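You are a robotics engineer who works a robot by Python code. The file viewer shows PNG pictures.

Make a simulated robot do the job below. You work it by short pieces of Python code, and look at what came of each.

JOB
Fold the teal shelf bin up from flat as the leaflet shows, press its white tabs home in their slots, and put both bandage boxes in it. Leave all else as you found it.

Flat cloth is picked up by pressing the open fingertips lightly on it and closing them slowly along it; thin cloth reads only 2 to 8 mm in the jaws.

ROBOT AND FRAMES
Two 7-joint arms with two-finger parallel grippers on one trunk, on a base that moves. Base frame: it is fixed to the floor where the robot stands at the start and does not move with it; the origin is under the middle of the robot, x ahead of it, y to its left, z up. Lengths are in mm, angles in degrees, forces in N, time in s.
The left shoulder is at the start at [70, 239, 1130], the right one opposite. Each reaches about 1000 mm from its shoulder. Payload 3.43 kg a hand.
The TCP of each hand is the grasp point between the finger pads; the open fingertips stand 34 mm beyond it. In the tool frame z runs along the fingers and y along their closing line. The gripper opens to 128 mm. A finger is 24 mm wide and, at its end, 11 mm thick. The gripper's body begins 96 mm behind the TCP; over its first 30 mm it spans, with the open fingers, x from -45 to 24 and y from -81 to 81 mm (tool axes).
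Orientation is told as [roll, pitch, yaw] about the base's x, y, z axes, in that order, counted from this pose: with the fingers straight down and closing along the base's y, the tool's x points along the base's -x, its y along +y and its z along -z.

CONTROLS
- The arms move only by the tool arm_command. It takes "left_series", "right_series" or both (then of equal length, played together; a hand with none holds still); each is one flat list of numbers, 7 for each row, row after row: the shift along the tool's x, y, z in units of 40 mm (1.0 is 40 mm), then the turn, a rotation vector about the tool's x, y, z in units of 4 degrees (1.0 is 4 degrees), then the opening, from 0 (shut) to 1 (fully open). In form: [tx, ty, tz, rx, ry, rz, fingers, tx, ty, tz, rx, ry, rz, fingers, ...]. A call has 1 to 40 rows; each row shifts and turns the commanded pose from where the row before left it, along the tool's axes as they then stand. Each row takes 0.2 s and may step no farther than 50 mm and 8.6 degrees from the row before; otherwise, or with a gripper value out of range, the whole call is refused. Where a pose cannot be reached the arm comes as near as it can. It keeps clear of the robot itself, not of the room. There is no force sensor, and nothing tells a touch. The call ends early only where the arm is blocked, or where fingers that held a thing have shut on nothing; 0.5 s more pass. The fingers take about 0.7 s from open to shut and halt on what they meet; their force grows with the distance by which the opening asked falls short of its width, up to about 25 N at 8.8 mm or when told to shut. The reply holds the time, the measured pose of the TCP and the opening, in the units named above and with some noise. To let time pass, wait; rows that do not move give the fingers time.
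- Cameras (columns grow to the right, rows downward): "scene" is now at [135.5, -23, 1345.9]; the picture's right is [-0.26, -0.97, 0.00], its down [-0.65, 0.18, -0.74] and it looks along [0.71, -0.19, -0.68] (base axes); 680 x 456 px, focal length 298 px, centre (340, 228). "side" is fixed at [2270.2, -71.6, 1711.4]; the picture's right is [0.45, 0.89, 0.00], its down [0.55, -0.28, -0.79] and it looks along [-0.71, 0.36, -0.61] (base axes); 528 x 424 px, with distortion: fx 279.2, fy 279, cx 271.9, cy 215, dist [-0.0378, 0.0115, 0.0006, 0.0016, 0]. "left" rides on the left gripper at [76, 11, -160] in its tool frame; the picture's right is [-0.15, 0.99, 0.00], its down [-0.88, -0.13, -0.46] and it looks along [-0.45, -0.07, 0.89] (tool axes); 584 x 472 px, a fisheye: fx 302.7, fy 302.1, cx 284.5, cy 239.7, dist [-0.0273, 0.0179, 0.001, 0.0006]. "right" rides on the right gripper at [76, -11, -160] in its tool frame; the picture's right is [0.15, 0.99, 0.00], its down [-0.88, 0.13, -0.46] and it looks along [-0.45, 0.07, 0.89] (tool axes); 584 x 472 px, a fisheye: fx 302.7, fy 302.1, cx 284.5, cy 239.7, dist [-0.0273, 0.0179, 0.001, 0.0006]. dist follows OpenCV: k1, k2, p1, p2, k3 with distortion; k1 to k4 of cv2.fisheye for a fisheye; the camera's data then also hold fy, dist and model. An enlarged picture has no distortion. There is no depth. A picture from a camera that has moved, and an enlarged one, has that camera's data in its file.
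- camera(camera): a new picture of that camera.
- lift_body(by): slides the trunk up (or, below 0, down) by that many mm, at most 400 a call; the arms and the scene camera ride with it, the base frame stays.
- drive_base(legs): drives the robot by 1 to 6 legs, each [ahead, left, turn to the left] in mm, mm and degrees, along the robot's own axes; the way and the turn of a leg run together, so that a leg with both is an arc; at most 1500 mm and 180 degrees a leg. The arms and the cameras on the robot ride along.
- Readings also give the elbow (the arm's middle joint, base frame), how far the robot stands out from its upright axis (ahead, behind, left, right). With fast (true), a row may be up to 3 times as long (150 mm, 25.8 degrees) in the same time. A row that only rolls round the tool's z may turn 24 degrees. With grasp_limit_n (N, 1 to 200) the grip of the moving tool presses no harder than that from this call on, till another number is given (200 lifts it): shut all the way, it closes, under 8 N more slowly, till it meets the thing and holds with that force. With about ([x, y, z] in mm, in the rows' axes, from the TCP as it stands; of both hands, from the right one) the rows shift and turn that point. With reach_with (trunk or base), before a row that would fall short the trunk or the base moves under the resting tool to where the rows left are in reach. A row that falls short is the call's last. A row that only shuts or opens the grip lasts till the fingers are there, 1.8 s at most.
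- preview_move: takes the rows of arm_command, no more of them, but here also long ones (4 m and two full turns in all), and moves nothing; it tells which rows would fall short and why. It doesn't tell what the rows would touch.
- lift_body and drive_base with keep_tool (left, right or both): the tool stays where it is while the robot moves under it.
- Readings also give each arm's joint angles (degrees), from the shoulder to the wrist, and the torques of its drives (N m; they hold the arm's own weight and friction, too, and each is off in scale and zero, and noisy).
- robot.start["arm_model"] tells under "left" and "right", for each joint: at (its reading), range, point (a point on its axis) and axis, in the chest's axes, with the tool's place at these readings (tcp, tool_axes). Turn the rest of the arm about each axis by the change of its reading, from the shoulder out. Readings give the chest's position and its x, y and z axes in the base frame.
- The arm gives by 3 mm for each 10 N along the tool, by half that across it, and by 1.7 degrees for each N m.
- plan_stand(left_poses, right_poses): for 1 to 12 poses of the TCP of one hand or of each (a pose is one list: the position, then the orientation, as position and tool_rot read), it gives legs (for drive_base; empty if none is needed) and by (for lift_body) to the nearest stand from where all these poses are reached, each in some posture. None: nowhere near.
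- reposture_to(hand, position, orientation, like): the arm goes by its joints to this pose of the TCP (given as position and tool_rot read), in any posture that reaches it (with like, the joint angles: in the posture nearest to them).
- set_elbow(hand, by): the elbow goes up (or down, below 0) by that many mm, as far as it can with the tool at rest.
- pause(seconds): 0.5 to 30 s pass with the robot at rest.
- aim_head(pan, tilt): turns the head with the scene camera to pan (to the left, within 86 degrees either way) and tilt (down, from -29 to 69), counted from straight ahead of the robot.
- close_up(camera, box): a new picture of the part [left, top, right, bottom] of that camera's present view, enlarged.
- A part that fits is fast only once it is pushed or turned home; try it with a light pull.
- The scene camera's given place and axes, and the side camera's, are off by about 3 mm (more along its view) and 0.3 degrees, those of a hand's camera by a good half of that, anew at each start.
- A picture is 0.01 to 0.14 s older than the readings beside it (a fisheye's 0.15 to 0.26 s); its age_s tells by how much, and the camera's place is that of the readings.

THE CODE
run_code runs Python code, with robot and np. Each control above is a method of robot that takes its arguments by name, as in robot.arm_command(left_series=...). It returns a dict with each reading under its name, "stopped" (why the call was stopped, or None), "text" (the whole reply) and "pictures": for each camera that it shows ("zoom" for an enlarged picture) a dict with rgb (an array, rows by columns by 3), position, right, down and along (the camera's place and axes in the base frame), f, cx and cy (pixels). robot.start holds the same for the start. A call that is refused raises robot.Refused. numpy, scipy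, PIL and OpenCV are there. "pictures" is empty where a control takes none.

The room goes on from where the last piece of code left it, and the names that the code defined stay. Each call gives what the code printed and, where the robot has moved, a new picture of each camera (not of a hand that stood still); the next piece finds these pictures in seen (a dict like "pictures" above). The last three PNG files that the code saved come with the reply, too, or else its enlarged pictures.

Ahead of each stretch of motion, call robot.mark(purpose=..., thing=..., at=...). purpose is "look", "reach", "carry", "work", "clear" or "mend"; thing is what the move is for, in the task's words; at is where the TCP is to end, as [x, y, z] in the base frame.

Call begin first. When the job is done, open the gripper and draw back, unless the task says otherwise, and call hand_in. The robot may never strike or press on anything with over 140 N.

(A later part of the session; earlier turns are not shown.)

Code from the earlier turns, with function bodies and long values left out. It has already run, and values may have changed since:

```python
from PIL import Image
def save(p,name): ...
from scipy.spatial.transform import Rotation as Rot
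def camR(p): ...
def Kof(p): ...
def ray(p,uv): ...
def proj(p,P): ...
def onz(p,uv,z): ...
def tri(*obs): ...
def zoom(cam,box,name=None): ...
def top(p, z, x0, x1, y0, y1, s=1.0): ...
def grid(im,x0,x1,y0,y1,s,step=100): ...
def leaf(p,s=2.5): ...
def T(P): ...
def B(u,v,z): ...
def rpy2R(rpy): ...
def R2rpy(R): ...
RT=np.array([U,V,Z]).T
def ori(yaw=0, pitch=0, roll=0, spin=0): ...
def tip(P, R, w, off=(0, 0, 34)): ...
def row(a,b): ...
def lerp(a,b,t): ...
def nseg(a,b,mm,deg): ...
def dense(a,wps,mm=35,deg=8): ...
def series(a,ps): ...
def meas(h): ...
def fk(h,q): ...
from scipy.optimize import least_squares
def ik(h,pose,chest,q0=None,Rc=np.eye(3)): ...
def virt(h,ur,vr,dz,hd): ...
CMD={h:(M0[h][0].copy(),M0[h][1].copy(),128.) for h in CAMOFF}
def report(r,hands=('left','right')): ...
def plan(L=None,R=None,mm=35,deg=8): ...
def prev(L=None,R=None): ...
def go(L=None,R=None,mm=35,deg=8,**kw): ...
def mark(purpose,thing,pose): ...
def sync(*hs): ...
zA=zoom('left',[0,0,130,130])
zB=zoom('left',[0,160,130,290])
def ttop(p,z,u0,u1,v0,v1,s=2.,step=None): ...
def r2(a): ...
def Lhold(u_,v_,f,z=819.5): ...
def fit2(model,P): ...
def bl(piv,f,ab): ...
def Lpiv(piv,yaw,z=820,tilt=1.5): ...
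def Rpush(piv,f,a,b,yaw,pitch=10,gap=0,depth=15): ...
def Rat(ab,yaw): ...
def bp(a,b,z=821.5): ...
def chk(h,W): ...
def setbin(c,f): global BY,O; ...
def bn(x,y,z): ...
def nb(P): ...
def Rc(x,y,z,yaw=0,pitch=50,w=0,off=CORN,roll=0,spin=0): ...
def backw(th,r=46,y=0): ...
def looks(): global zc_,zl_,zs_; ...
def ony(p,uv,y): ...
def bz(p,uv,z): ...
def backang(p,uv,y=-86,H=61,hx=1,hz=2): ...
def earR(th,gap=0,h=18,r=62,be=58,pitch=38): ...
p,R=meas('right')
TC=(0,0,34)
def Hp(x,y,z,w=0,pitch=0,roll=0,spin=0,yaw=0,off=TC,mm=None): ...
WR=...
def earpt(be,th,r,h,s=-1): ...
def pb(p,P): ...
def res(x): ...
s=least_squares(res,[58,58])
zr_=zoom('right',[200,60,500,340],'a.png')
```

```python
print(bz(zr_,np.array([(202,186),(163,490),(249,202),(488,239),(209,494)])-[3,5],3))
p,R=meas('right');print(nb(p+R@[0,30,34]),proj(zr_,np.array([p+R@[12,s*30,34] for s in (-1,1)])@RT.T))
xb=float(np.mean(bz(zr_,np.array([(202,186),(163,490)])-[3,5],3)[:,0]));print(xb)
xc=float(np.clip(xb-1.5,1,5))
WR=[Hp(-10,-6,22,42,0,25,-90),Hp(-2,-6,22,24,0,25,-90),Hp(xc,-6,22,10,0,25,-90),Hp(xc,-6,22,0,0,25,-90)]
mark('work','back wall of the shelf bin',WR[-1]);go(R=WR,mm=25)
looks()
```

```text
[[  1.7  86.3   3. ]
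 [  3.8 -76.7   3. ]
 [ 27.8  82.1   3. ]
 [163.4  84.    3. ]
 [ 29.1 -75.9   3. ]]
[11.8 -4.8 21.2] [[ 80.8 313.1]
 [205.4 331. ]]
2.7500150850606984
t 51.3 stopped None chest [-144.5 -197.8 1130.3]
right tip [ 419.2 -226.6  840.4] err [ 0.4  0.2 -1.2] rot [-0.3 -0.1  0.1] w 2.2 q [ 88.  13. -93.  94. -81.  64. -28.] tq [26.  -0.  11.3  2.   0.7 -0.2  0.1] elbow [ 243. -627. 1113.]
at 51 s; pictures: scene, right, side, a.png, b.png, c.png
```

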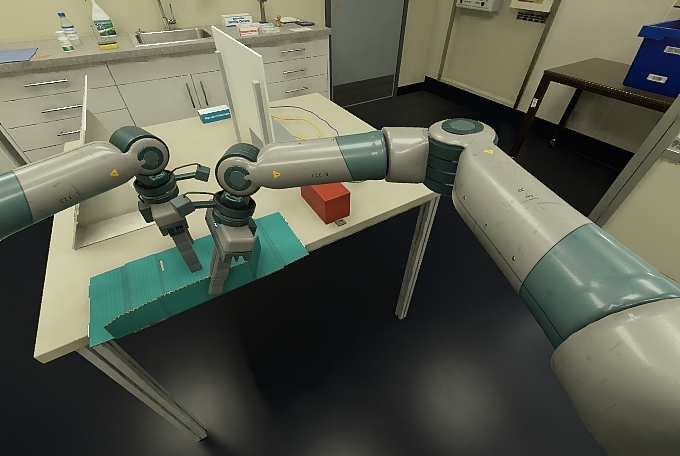

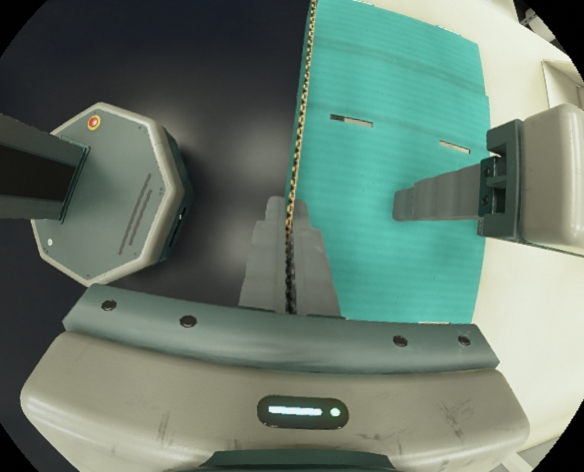

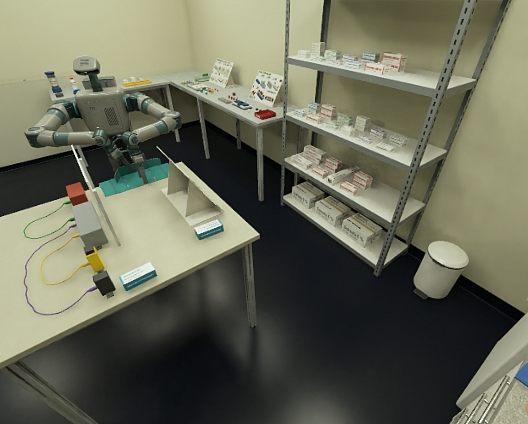

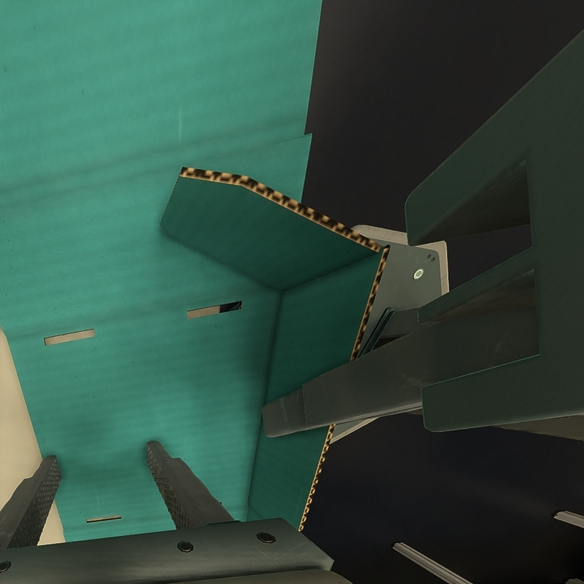

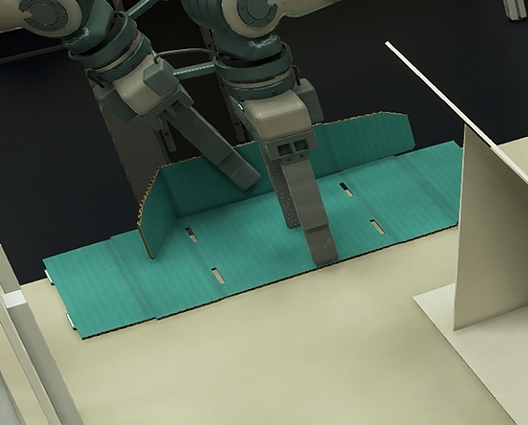

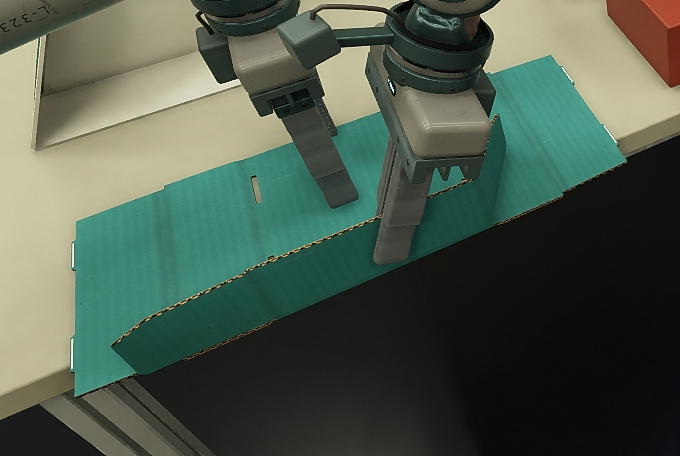

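```python
def earL(th,gap=0,r=62,z=34):
    t=np.radians(th);d=np.array([np.sin(t),np.cos(t)]);m=np.array([-np.cos(t),np.sin(t)])
    P=np.array([1.5,85])+r*d+(1+11*abs(np.cos(t))+gap)*m
    return Hp(P[0],P[1],z,0,0,-40,90,off=(12,0,34))
WL=[Hp(138,20,20,76,0,-3,90,mm=15),Hp(120,60,55,50,0,-14,90),Hp(65,120,82,10,0,-28,90),Hp(5,150,86,0,0,-37,90),Hp(-24,156,66,0,0,-40,90),earL(0,gap=9)]
WL2=[earL(t) for t in range(15,106,15)]
if prev(L=WL+WL2):
    mark('reach','left ear of the shelf bin',WL[-1]);go(L=WL,mm=32)
    zr_=zoom('right',[200,0,500,280],'a.png');zoom('scene',[40,190,310,371],'c.png')
```

```text
preview: every row is in reach
t 55.4 stopped None chest [-144.3 -195.2 1130.8]
left tip [398.2 -63.8 845.4] err [-0.6  0.6 -0.6] rot [-0.  -0.3  0.1] w 0.0 q [ 61.  79. -70. 124. -76.  51. -39.] tq [14.2 11.8  9.7  1.5  0.1 -0.8  0.3] elbow [ 199.  382. 1085.]
at 55 s; pictures: scene, left, side, a.png, c.png
```

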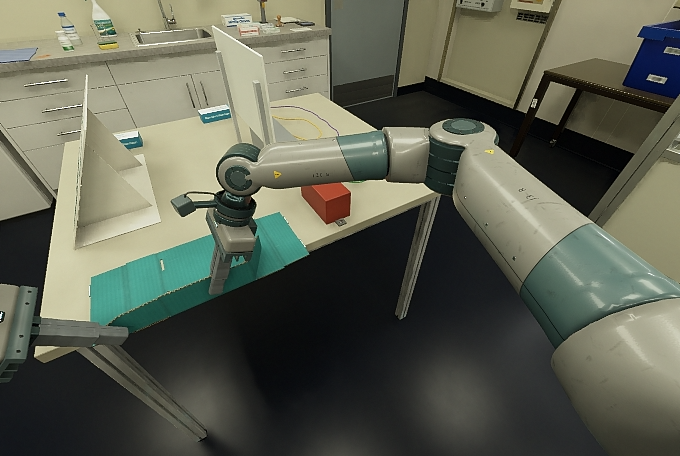

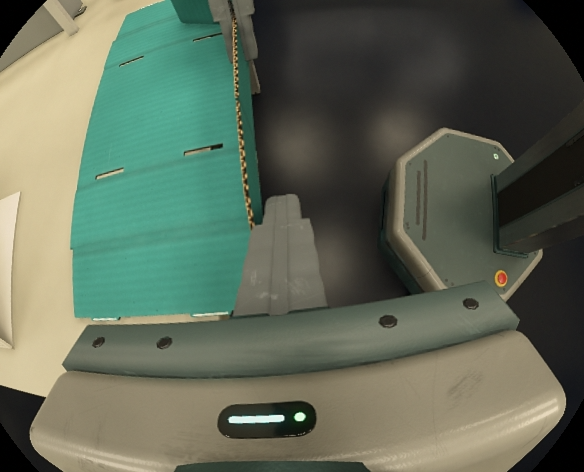

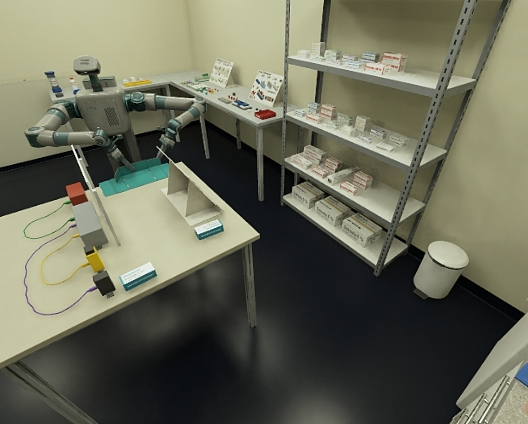

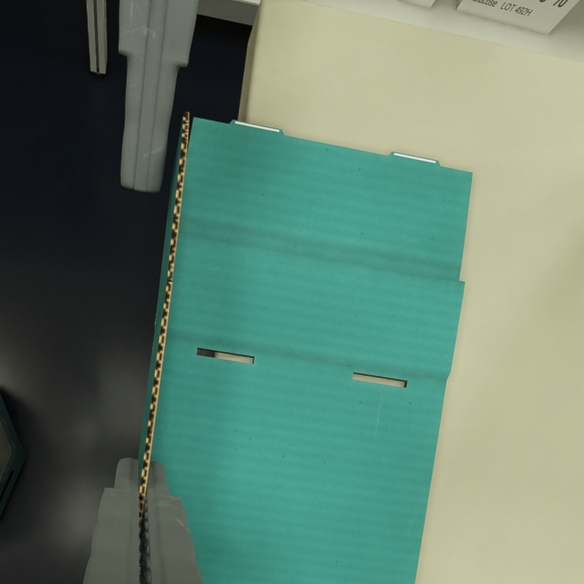

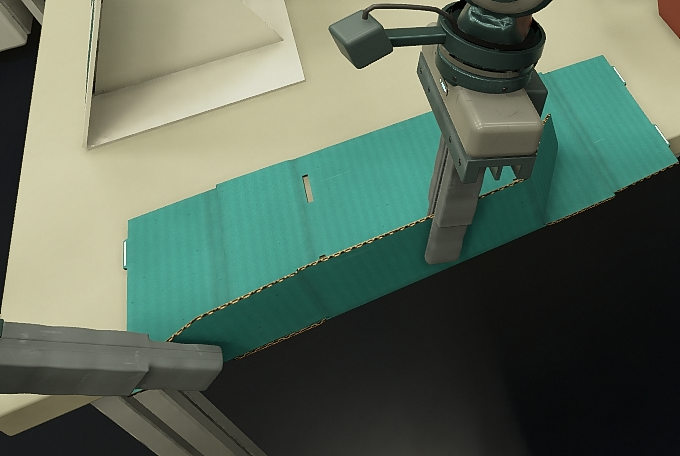

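```python
LC=(12,0,34)
def Lw_(x,y,z,roll=-47,mm=None): return Hp(x,y,z,0,0,roll,90,off=LC,mm=mm)
WL3=[Lw_(56,105,34,-40,20),Lw_(42,150,34,-42),Lw_(20,210,32,-46),Lw_(13,234,12),Lw_(13,232,-16),Lw_(13,218,-25,mm=15),Lw_(13,201,-26,mm=15)]
def wallL(th,r=112):
    t=np.radians(th);return Lw_(16+0.1*th,88+r*np.cos(t)+2*np.sin(t),2+r*np.sin(t)-2*np.cos(t))
WL4=[Lw_(13,200,-8),Lw_(14,199,12)]+[wallL(t) for t in range(18,91,9)]
if prev(L=WL2+WL3+WL4):
    mark('work','left ear of the shelf bin',WL2[-1]);go(L=WL2,mm=22)
    zoom('right',[200,0,500,280],'b.png')
    mark('reach','left side wall of the shelf bin',WL3[-1]);go(L=WL3,mm=32)
    zr_=zoom('right',[200,0,500,280],'a.png');zoom('scene',[40,190,310,371],'c.png')
```

```text
preview: every row is in reach
t 57.5 stopped None chest [-143.8 -195.7 1130.4]
left tip [ 480.7 -138.7  847.4] err [0.3 0.3 1.4] rot [ 0.  -0.3  0.1] w 0.0 q [ 69.  64. -74. 110. -78.  56. -36.] tq [20.5  7.8 10.2  1.3  0.6 -1.1  0.4] elbow [ 283.  313. 1062.]
t 60.7 stopped None chest [-144.3 -195.1 1130.4]
left tip [430.7 -11.6 784.2] err [-0.9 -0.  -0.8] rot [-0.1 -0.2  0.3] w 0.0 q [ 52.  81. -73. 110. -56.  45. -70.] tq [13.5 15.7  9.5  1.6  0.4 -0.7  0.5] elbow [ 182.  392. 1082.]
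at 61 s; pictures: scene, left, side, b.png, a.png, c.png
```

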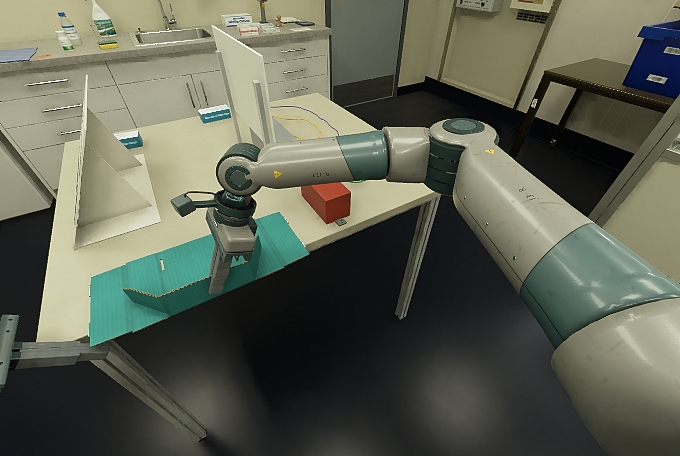

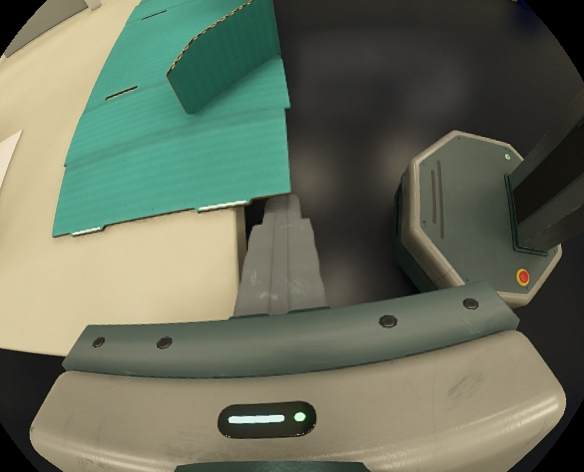

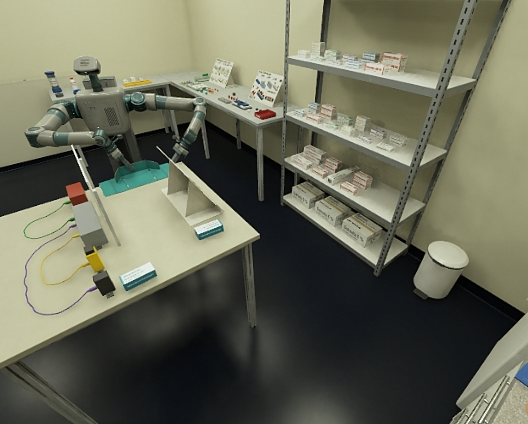

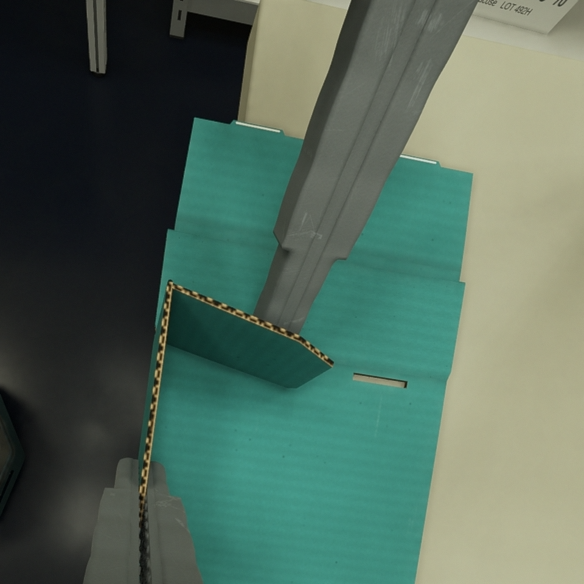

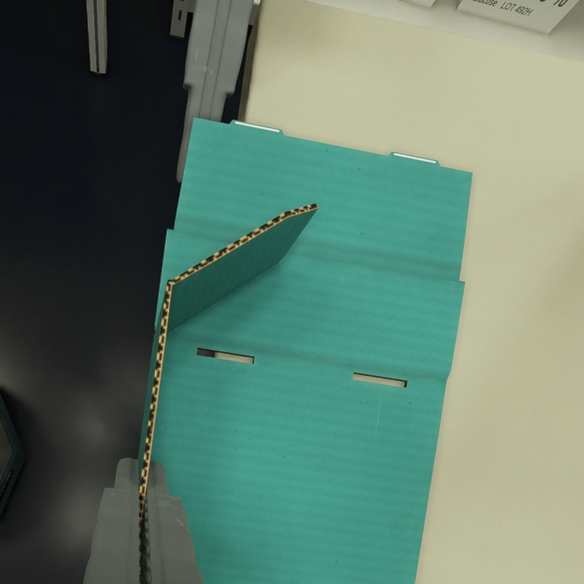

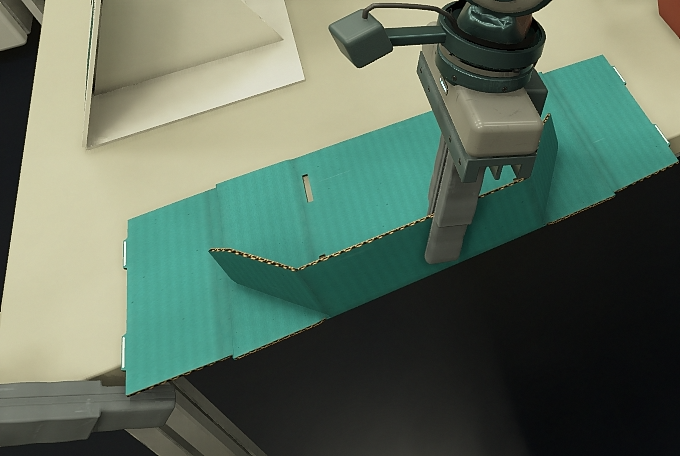

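```python
def about(pose,pt,axis,ang,w=None):
    a=np.r_[r2(BY)@np.array(axis[:2],float),axis[2]];Q=Rot.from_rotvec(a*np.radians(ang)).as_matrix();P=bn(*pt)
    return (P+Q@(pose[0]-P),Q@pose[1],pose[2] if w is None else w)
RUP=CMD['right']
WR=[about(RUP,(1.5,0,2),(0,1,0),-a) for a in (5,10,15,20,25,29)]
WLa=[Lw_(13,201,-22),Lw_(13,200,-15),Lw_(13,200,-6),Lw_(14,199,5),Lw_(15,198,19),wallL(18)]
WLb=[wallL(t) for t in range(27,64,9)]
if prev(L=WLa+WLb,R=WR):
    mark('work','left side wall of the shelf bin',wallL(90));go(L=WLa+WLb,R=WR+[WR[-1]]*len(WLb),mm=22)
    zr_=zoom('right',[200,0,500,280],'a.png');zoom('side',[92,140,180,211],'b.png');zoom('scene',[40,190,310,371],'c.png')
```

```text
preview: every row is in reach
t 63.3 stopped None chest [-144.2 -195.6 1130.4]
left tip [441.5 -71.4 909.5] err [ 0.8  0.5 -2.3] rot [-0.  -0.3  0.2] w 0.0 q [ 66.  78. -68. 116. -63.  54. -47.] tq [15.   9.4 11.5  1.7  0.6 -1.1  0.5] elbow [ 211.  378. 1095.]
right tip [ 411.1 -225.4  839.4] err [1.9 1.2 0.3] rot [ 0.  -0.  -0.2] w 2.2 q [  87.   19.  -99.  118. -126.   56.   -2.] tq [23.8 -1.3 11.9  2.4 -0.4 -0.7 -0.1] elbow [ 220. -666. 1101.]
at 63 s; pictures: scene, right, left, side, a.png, b.png, c.png
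```

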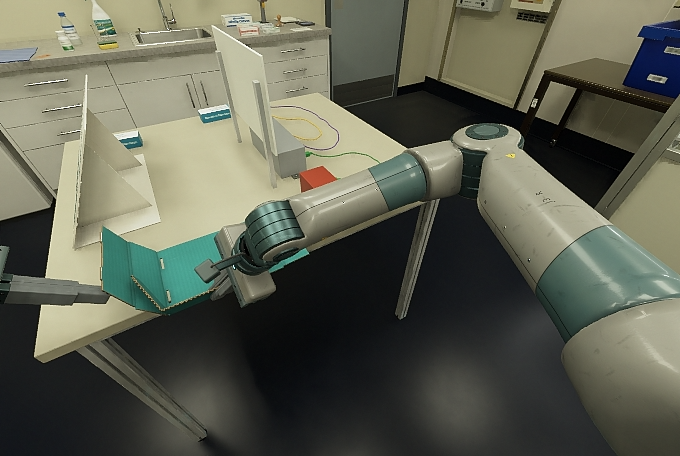

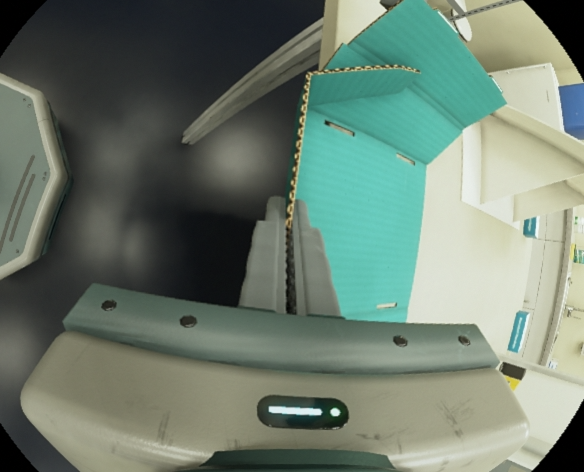

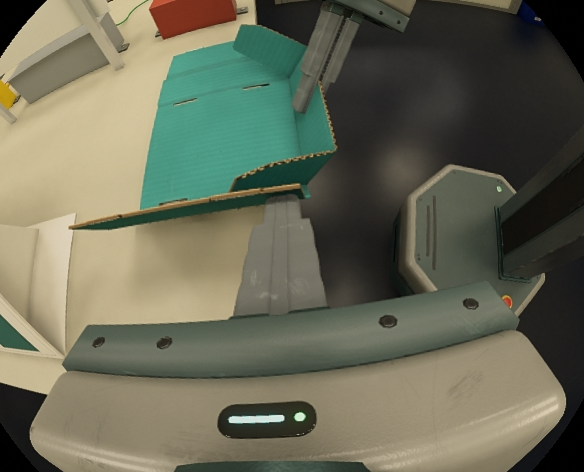

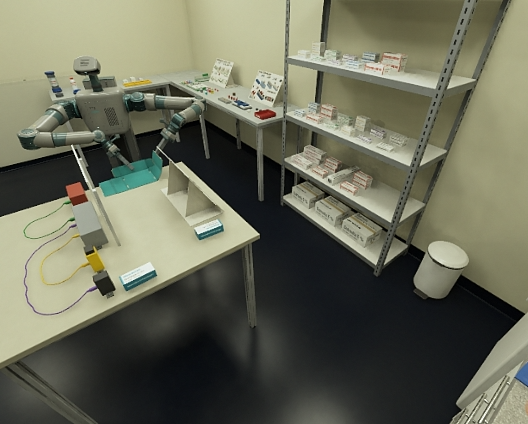

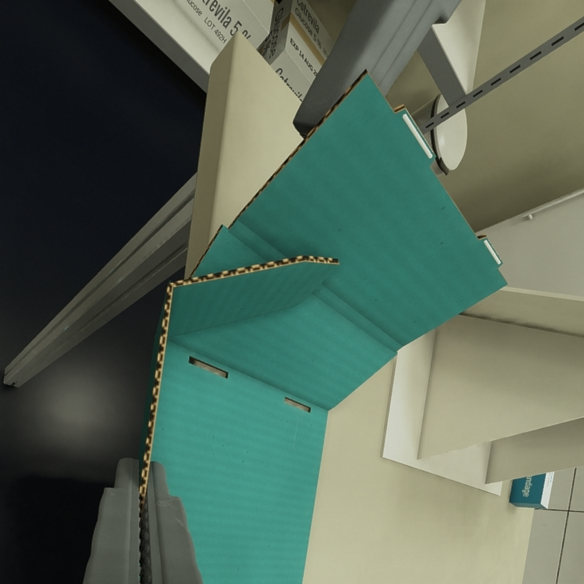

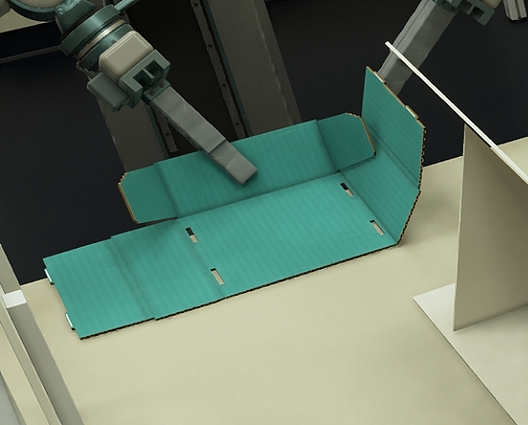

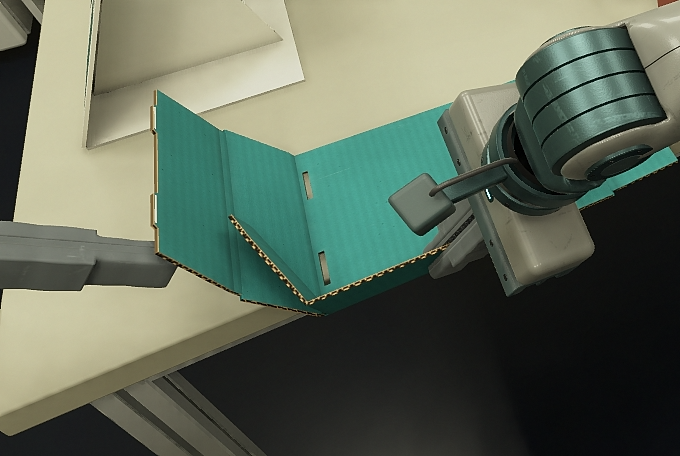

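```python
zs_=zoom('side',[92,140,180,211]);zc_=zoom('scene',[40,190,310,371])
def onx(p,uv,x):
    o=nb(T(p['position']));d=nb(T(p['position']+ray(p,uv)))-o;return o+d*(x-o[0])/d[0]
for n,a,b,c_,x in [('base',(327,411),(398,244),(295,155),195),('walltop',(398,352),(420,195),(224,129),197),('flaptop',(507,284),(425,125),(157,91),189)]:
    X,e=tri((zr_,np.array(a)-[3,5]),(zs_,np.array(b)+[3,8]));print(n,nb(T(X)),e,onx(zr_,np.array(a)-[3,5],x),onx(zs_,np.array(b)+[3,8],x))
print(onx(zr_,np.array((222,226))-[3,5],-1),onx(zr_,np.array((366,71))-[3,5],6))
print(pb(zs_,[(195,88,3),(189,-220,3),(6,-220,3),(197,-152,3)]))
zoom('side',[135,145,175,190],'a.png')
```

```text
base [192.1  86.1   1.3] [0.8, 0.8] [195.   87.8  -0.2] [195.   84.8   2.6]
walltop [193.1 123.   50.8] [3.3, 3.3] [197.  127.6  50.7] [197.  119.6  50.8]
flaptop [179.3 146.4 115.5] [1.2, 1.2] [189.  150.8 112.1] [189.  144.8 121. ]
[ -1.  121.1  55.2] [  6.  145.8 114.6]
[[403.9 250.7]
 [ 87.8 345.9]
 [ 50.  267. ]
 [164.1 326.4]]
at 63 s; pictures: a.png
```

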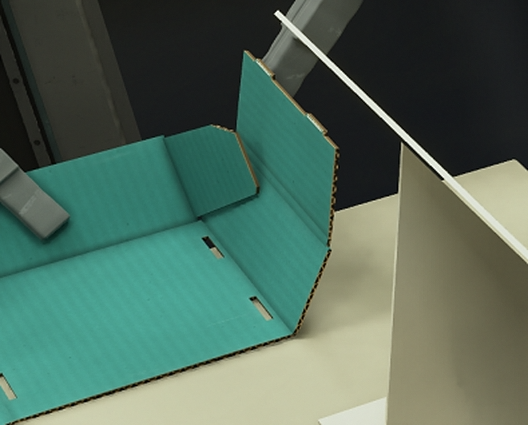

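```python
WL=[Lw_(26,142,85),Lw_(30,133,63),Lw_(33,123,49),Lw_(35,112,48),Lw_(36,101,50),Lw_(36,91,50)]
if prev(L=WL):
    mark('work','left side wall of the shelf bin',WL[-1]);go(L=WL,mm=22)
zr_=zoom('right',[200,0,500,280],'a.png');zoom('side',[125,145,175,190],'b.png')
Image.fromarray(np.hstack([ttop(zB,824,740,905,-250,-170,5,20),ttop(zA,824,445,610,-250,-170,5,20)[::-1]])).save('c.png')
```

```text
preview: every row is in reach
t 65.1 stopped None chest [-144.1 -195.7 1130.4]
left tip [ 453.8 -119.5  859.2] err [-0.3  2.1 -1.7] rot [ 0.1 -0.3  0.2] w 0.0 q [ 63.  71. -71. 115. -71.  49. -43.] tq [17.6  8.1 10.6  2.   0.7 -1.5  0.5] elbow [ 244.  346. 1062.]
at 65 s; pictures: scene, left, side, a.png, b.png, c.png
```

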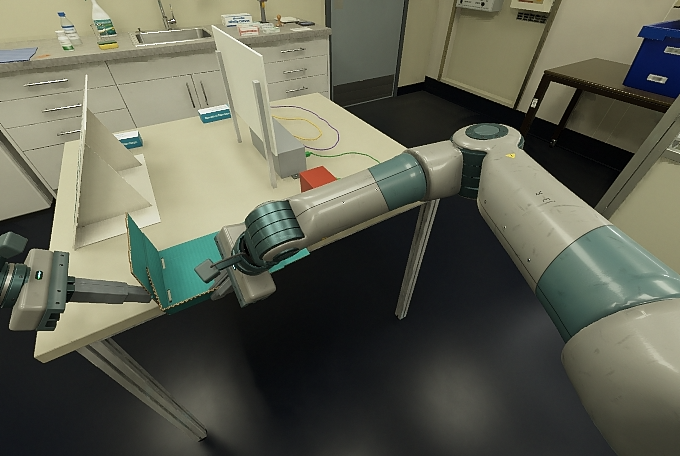

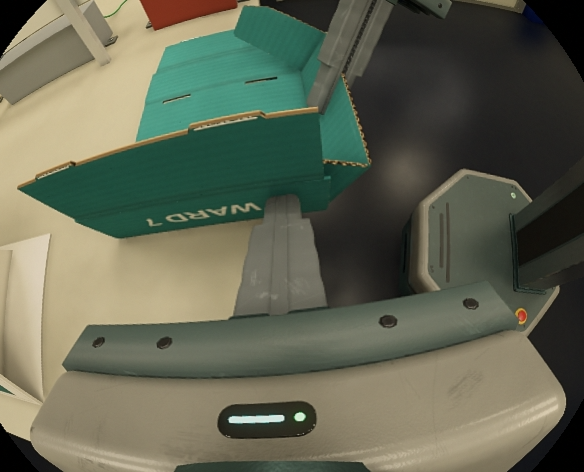

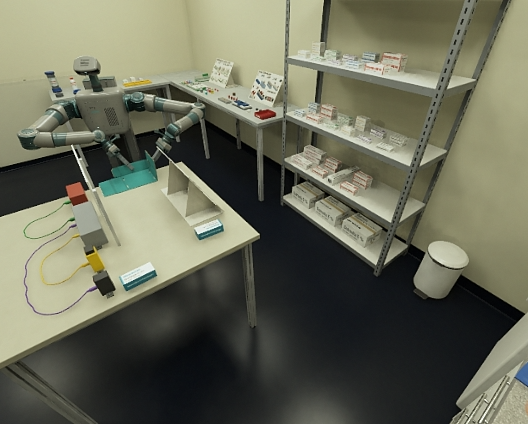

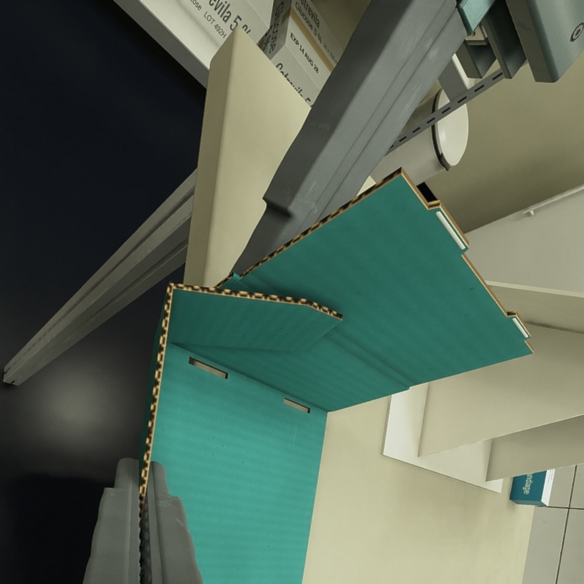

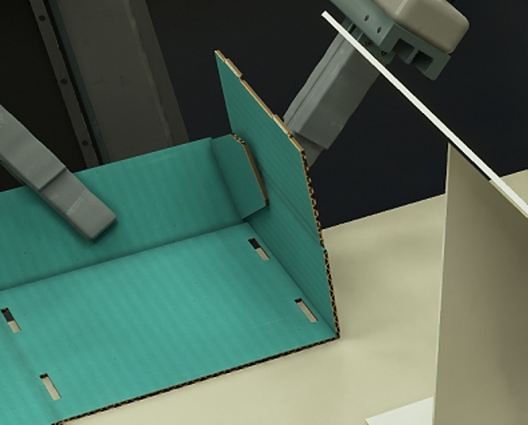

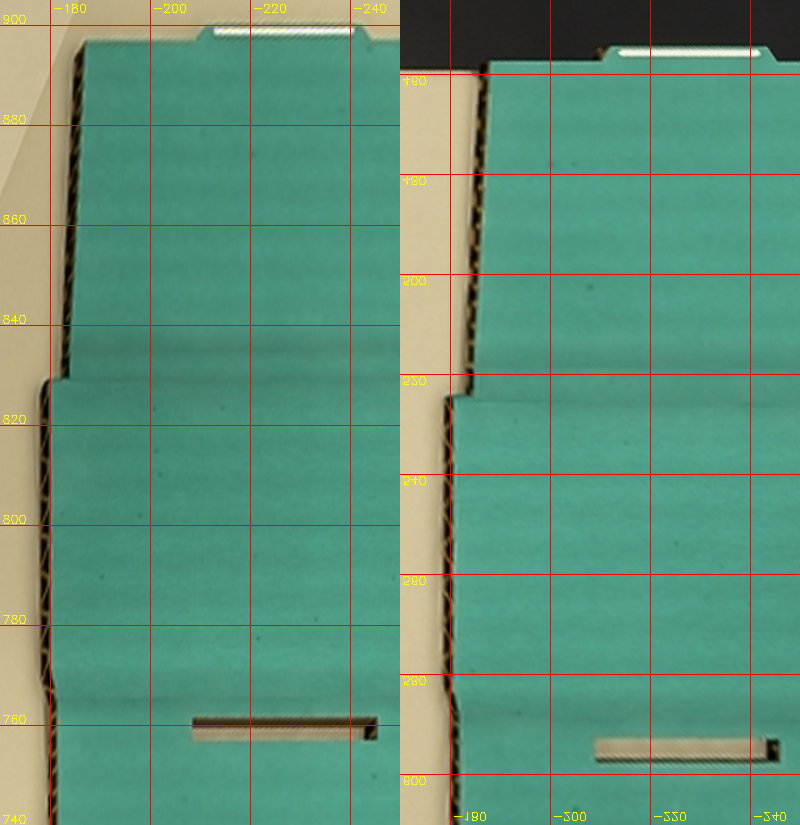

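```python
def back(pose,d,w=None): return (pose[0]-d*pose[1][:,2],pose[1],pose[2] if w is None else w)
RLEAN=CMD['right']
RC2=(-12,9,34)
def Rw_(x,y,z,yaw=30,pitch=50,mm=None): return Hp(x,y,z,0,pitch,0,0,yaw,off=RC2,mm=mm)
WRa=[back(RLEAN,0,22),back(RLEAN,3,24),back(RLEAN,30,24),back(RLEAN,62,24)]
WLa=[Lw_(34,103,50),Lw_(30,118,50),Lw_(15,136,54),Lw_(-12,146,66)]
WRb=[Hp(-62,-70,66,0,36,12,-62),Rw_(-52,-135,22,15,46),Rw_(-28,-158,-18),Rw_(-4,-149,-27),Rw_(19,-137,-28)]
WLb=[Lw_(-45,125,92,-42),Hp(-45,60,100,20,0,-31,90),Hp(-24,30,84,60,0,-25,90),Hp(-19,17,55,60,0,-25,90),Hp(-17,6,24,60,0,-25,90,mm=18)]
LUP=Hp(1.5,6,22,0,0,-25,90);LLEAN=about(LUP,(1.5,0,2),(0,1,0),-29)
ok=prev(L=WLa+WLb+[LLEAN],R=WRa+WRb+[Rw_(22,-135,5),Rw_(26,-122,36),Rw_(60,-91,50,30,35)])
chk('right',WRb);chk('left',WLb+[LLEAN])
```

```text
preview: every row is in reach
right [ 355. -290.  886.] [  99.   19. -105.  135. -132.   75.   -4.] 0.0 elbow [ 218. -661. 1186.] wrist [ 196. -335. 1099.]
right [ 359. -366.  833.] [  89.   32. -112.  139. -156.   72.  -87.] 0.0 elbow [ 161. -741. 1114.] wrist [ 172. -416. 1021.]
right [ 387. -390.  793.] [  67.   45.  -93.  129. -154.   50. -124.] 0.0 elbow [  62. -796. 1005.] wrist [ 207. -493.  966.]
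right [ 411. -381.  784.] [  65.   42.  -90.  125. -152.   50. -127.] 0.0 elbow [  75. -782.  990.] wrist [ 231. -484.  957.]
right [ 434. -369.  783.] [  66.   39.  -90.  121. -151.   49. -128.] 0.0 elbow [  94. -768.  989.] wrist [ 254. -472.  956.]
left [373. -87. 904.] [ 67.  79. -69. 129. -74.  54. -31.] 0.0 elbow [ 203.  386. 1098.] wrist [ 374.   94. 1104.]
left [ 373. -160.  920.] [ 78.  62. -72. 130. -85.  69.  -7.] 0.0 elbow [ 303.  304. 1094.] wrist [ 373.  -21. 1151.]
left [ 394. -191.  904.] [ 81.  54. -75. 125. -89.  75.  -3.] 0.0 elbow [ 343.  253. 1093.] wrist [ 394.  -76. 1148.]
left [ 399. -204.  875.] [ 78.  52. -76. 124. -92.  73.  -4.] 0.0 elbow [ 348.  242. 1077.] wrist [ 399.  -90. 1119.]
left [ 401. -215.  844.] [ 75.  50. -78. 122. -96.  71.  -3.] 0.0 elbow [ 351.  233. 1061.] wrist [ 401. -101. 1088.]
left [ 409. -215.  839.] [  68.   50.  -79.  140. -137.   78.    9.] 0.0 elbow [ 342.  233. 1023.] wrist [ 291. -100. 1053.]
at 65 s; pictures: scene, side
```

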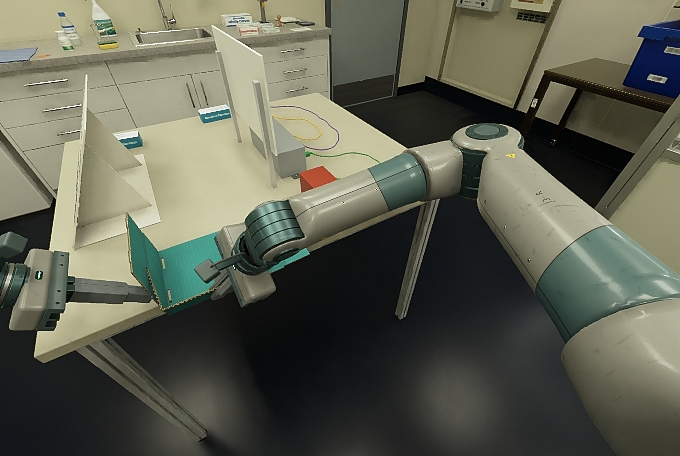

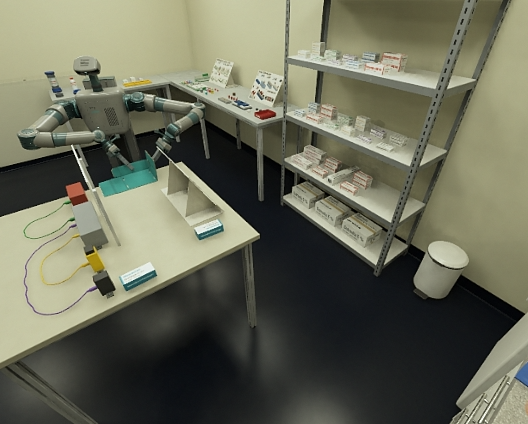

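```python
mark('clear','shelf bin walls',WRa[-1])
go(L=WLa+[Lw_(-32,140,80),WLb[0]],R=[RLEAN,RLEAN]+WRa,mm=35)
mark('reach','back wall of the shelf bin',WLb[-1])
go(L=[w[:3]+(12,) for w in WLb[1:]],R=WRb[:3],mm=30)
zl_=zoom('left',[90,20,420,340],'a.png');zs_=zoom('side',[92,140,180,211],'b.png');zc_=zoom('scene',[60,190,330,371],'c.png')
```

```text
t 66.9 stopped None chest [-144.7 -195.7 1130.4]
left tip [372.5 -85.3 902.7] err [-0.8  1.3 -1. ] rot [-0.  -0.4  0.1] w 0.0 q [ 65.  80. -67. 130. -74.  54. -31.] tq [13.  10.1  9.7  0.3  0.2 -0.9  0.4] elbow [ 196.  387. 1100.]
right tip [ 381.  -253.3  886.7] err [-0.7 -0.5 -1.4] rot [-0.2  0.1 -0.1] w 24.2 q [  91.   24.  -96.  126. -121.   58.   -2.] tq [23.7 -0.3 11.7  1.1 -0.4 -0.5 -0. ] elbow [ 198. -700. 1136.]
t 70.9 stopped None chest [-144.9 -197.7 1131.5]
left tip [ 401.2 -212.1  844.4] err [0.4 2.5 0.7] rot [ 0.  -0.4  0.2] w 59.5 q [ 74.  51. -77. 124. -97.  71.  -3.] tq [20.2  3.4  8.6  0.3 -0.4 -1.5  0.3] elbow [ 347.  234. 1061.]
right tip [ 389.1 -387.9  791.4] err [ 2.5  2.3 -1.1] rot [-0.1  0.  -0. ] w 0.1 q [  85.   41. -115.  130. -164.   46. -104.] tq [20.6  1.2 10.8  3.2 -0.6 -0.3 -0. ] elbow [ 103. -791. 1089.]
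at 71 s; pictures: scene, right, left, side, a.png, b.png, c.png
```

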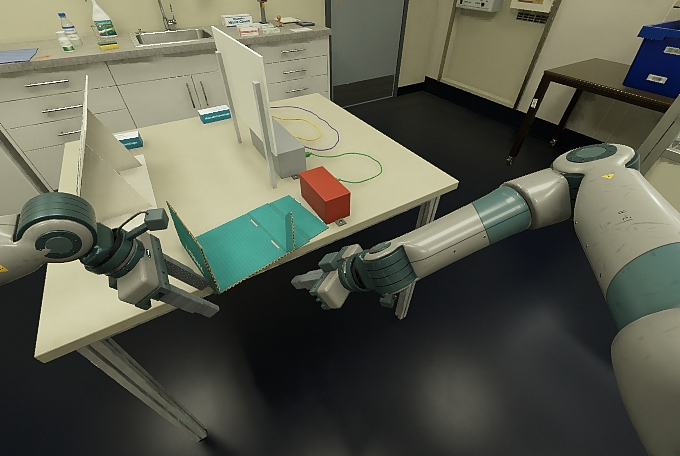

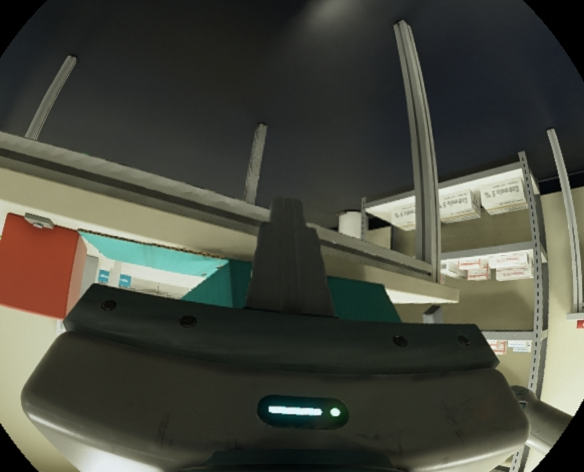

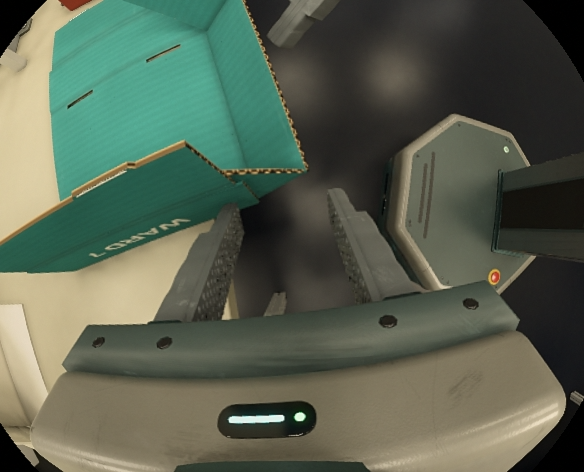

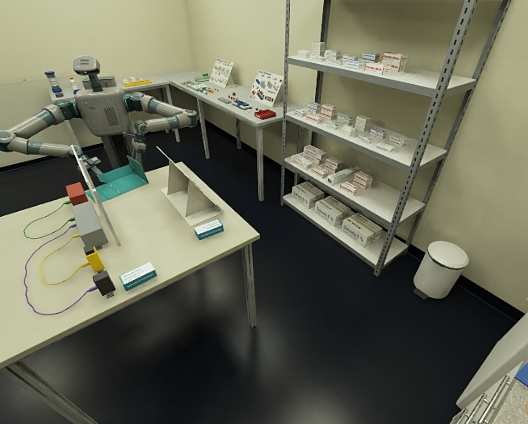

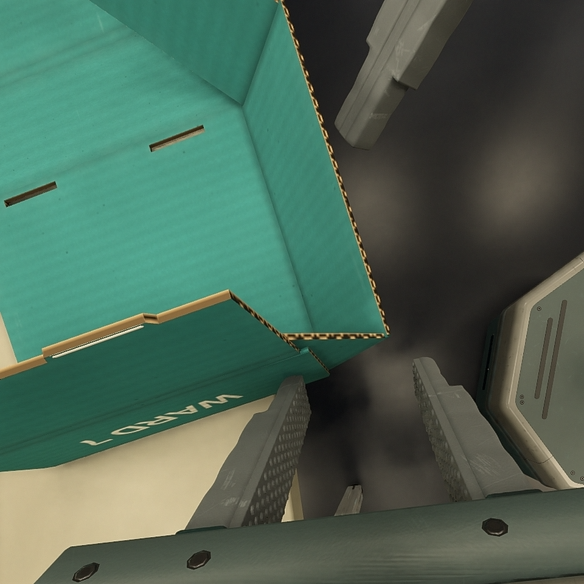

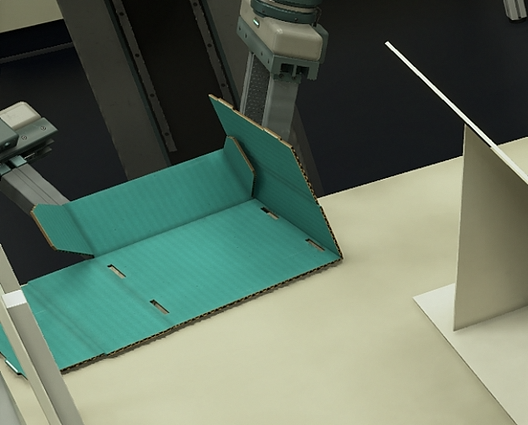

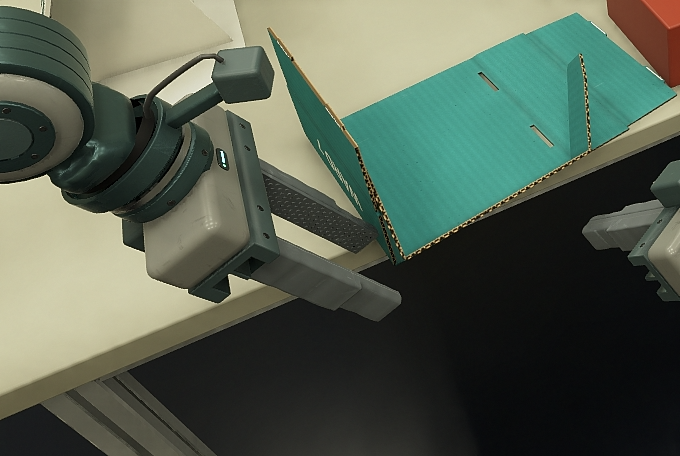

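```python
P=T(onz(zl_,[(5,200),(55,182),(150,145),(203,126),(244,103)],822.7));print(P)
c,f,e=fit2([(85,70.8),(85,34.5),(85,-32),(85,-68.5),(86,-96)],P);print(c,f,e)
print('flap end',[c+r2(-f)@x for x in ([220,-91],[223,-66],[223,66],[220,91])])
print('left base',c+r2(-f)@[-89,-98],T(onz(zl_,(329,375),821)))
p,R=meas('left');print('L front finger corners',p+R@[12,-30,34],p+R@[12,-41,34])
zoom('scene',[270,160,383,240],'a.png');zoom('side',[55,150,160,225],'b.png');zoom('right',[0,190,150,330],'c.png')
```

```text
[[ 618.  -366.3  822.7]
 [ 581.7 -371.6  822.7]
 [ 514.7 -383.   822.7]
 [ 478.8 -388.2  822.7]
 [ 450.8 -397.   822.7]]
[ 532.3 -294.2] 80.22721720445546 1.820634674417306
flap end [array([ 480. , -526.4]), array([ 505.1, -525.1]), array([ 635.2, -502.7]), array([ 659.3, -495.5])]
left base [ 420.6 -223.1] [ 421.4 -223.1  821. ]
L front finger corners [ 431.2 -223.   849.7] [ 442.2 -223.   849.8]
at 71 s; pictures: a.png, b.png, c.png
```

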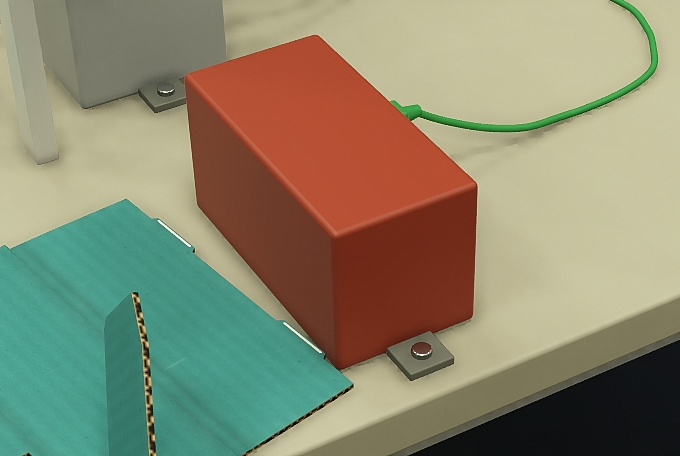

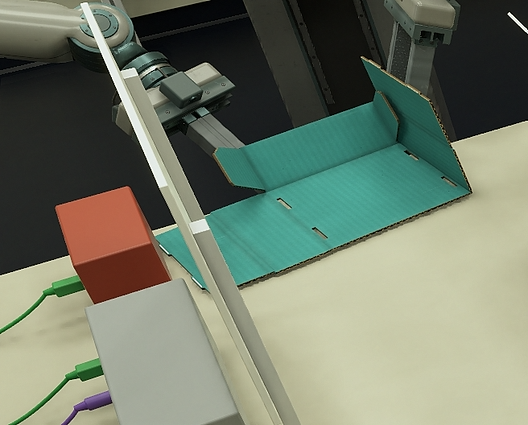

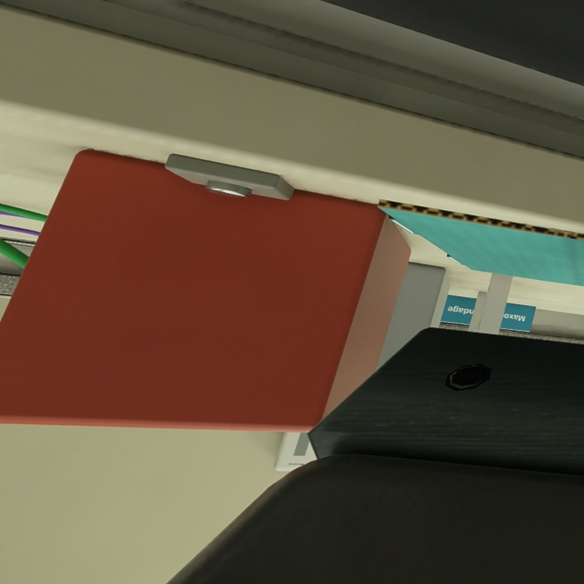

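```python
setbin(c,f);print(O,BY,nb(CMD['left'][0]+34*CMD['left'][1][:,2]))
print('back wall',backang(zl_,(387,336),y=86),'left wall top',onx(zl_,(306,349),-1),'flap top',onx(zl_,(230,292),6))
WL=[Hp(-24,116,36,60,0,-24,90,-8),Hp(-60,112,68,60,0,-20,90,-4),Hp(-64,55,86,60,0,-14,90),Hp(-48,12,84,60,0,-10,90),Hp(-23,7,72,62,0,-10,90)]
if prev(L=WL):
    mark('mend','back wall of the shelf bin',WL[-1]);go(L=WL,mm=25)
zl_=zoom('left',[90,20,420,340],'a.png');zs_=zoom('side',[80,140,168,211],'b.png')
```

```text
[ 436.2 -310.7  819.7] 9.772782795544543 [-18.8 100.8  24. ]
back wall (np.float64(49.0), np.float64(1.6)) left wall top [-1.  82.5 65.8] flap top [  6.   72.2 125.5]
preview: every row is in reach
time: 74.0
left_position: [419.0, -206.9, 957.2]
left_tool_rot: [-2.0, 8.2, 111.8]
left_width: 58.3
left_joint angles: [89.7, 29.8, -79.3, 117.5, -90.8, 93.0, 25.5]
left_joint torques: [24.1, -0.03, 9.75, -0.71, -0.59, -2.17, 0.13]
left_elbow: [387.9, 155.0, 1136.3]
right_position: [428.4, -328.1, 813.6]
right_tool_rot: [0.0, -49.9, 40.0]
right_width: 0.1
right_joint angles: [84.6, 41.0, -114.7, 129.8, -163.8, 45.9, -103.8]
right_joint torques: [20.61, 1.25, 10.6, 3.67, -0.64, -0.11, -0.01]
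right_elbow: [242.8, -758.6, 1084.4]
left joints allow a turn about the tool's z of: [190.0, -140.0]
trunk travel left (down, up): [-611.0, 329.0]
robot x, y, heading: [-113.0, -218.2, -6.2]
stands out: [587.0, 299.0, 497.0, 578.0]
chest position: [-109.3, -219.0, 1131.0]
chest axes: [[0.9944, -0.106, -0.003], [0.106, 0.9944, -0.0006], [0.0031, 0.0002, 1.0]]
head pan, tilt: [-15.2, 42.4]
stopped in row 10 (left hand): the arm was blocked; the commanded pose is now the measured one
t 74.0 stopped stopped in row 10 (left hand): the arm was blocked; the commanded pose is now the measured one chest [-146.  -196.4 1131. ]
left tip [ 378.7 -281.   924.1] err [-34.7  25.5  32.5] rot [ 2.1 -1.5  2.2] w 58.3 q [ 90.  30. -79. 118. -91.  93.  26.] tq [24.1 -0.   9.8 -0.7 -0.6 -2.2  0.1] elbow [ 409.   85. 1136.]
at 74 s; pictures: scene, left, side, a.png, b.png
```

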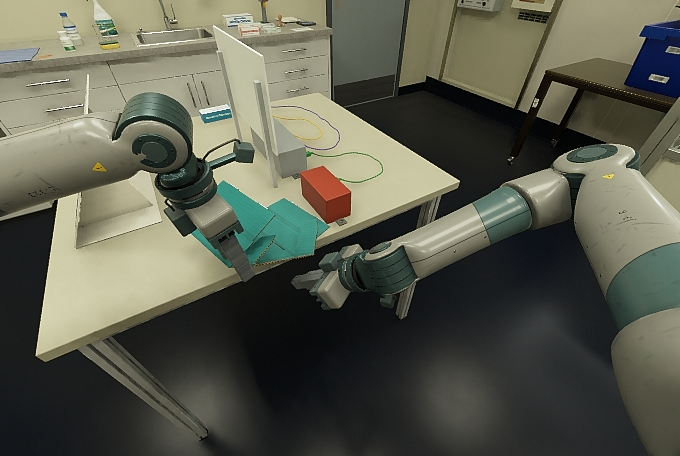

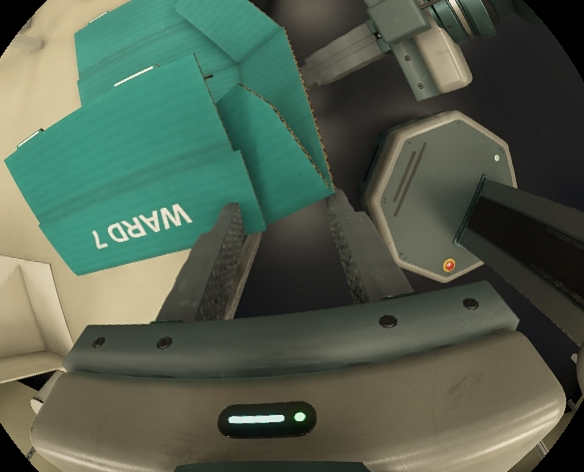

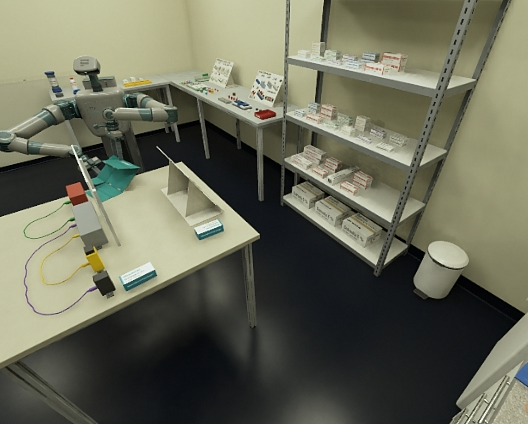

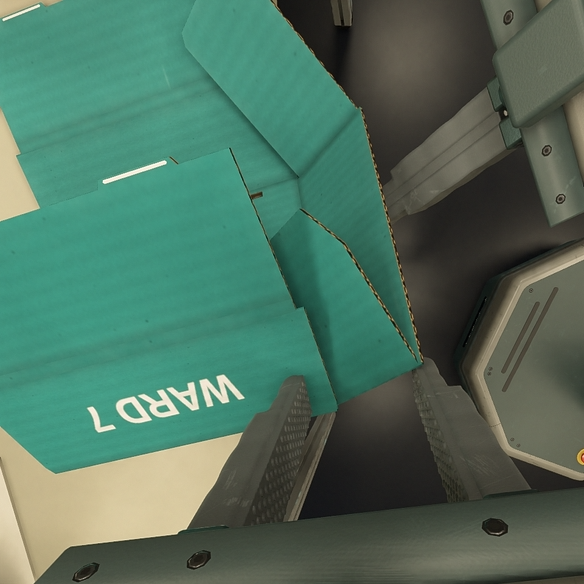

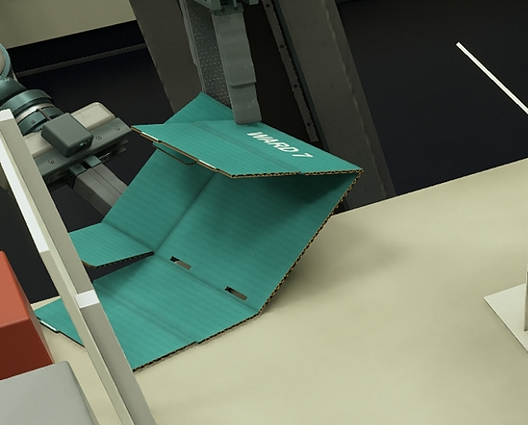

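```python
sync('left')
zs_=zoom('side',[85,140,150,205],'a.png');zc_=zoom('scene',[185,165,355,295],'b.png');zr_=robot.camera(camera='right')['pictures']['right'];save(zr_,'c.png')
zl0=robot.camera(camera='left')['pictures']['left']
p,R=meas('left');print([p+R@x for x in ([12,-29,34],[-12,-40,34],[12,29,34])])
```

```text
[array([ 408.4, -286.1,  925.8]), array([ 414.4, -260.6,  922.7]), array([ 351.7, -298. ,  924.4])]
at 74 s; pictures: a.png, b.png, c.png
```

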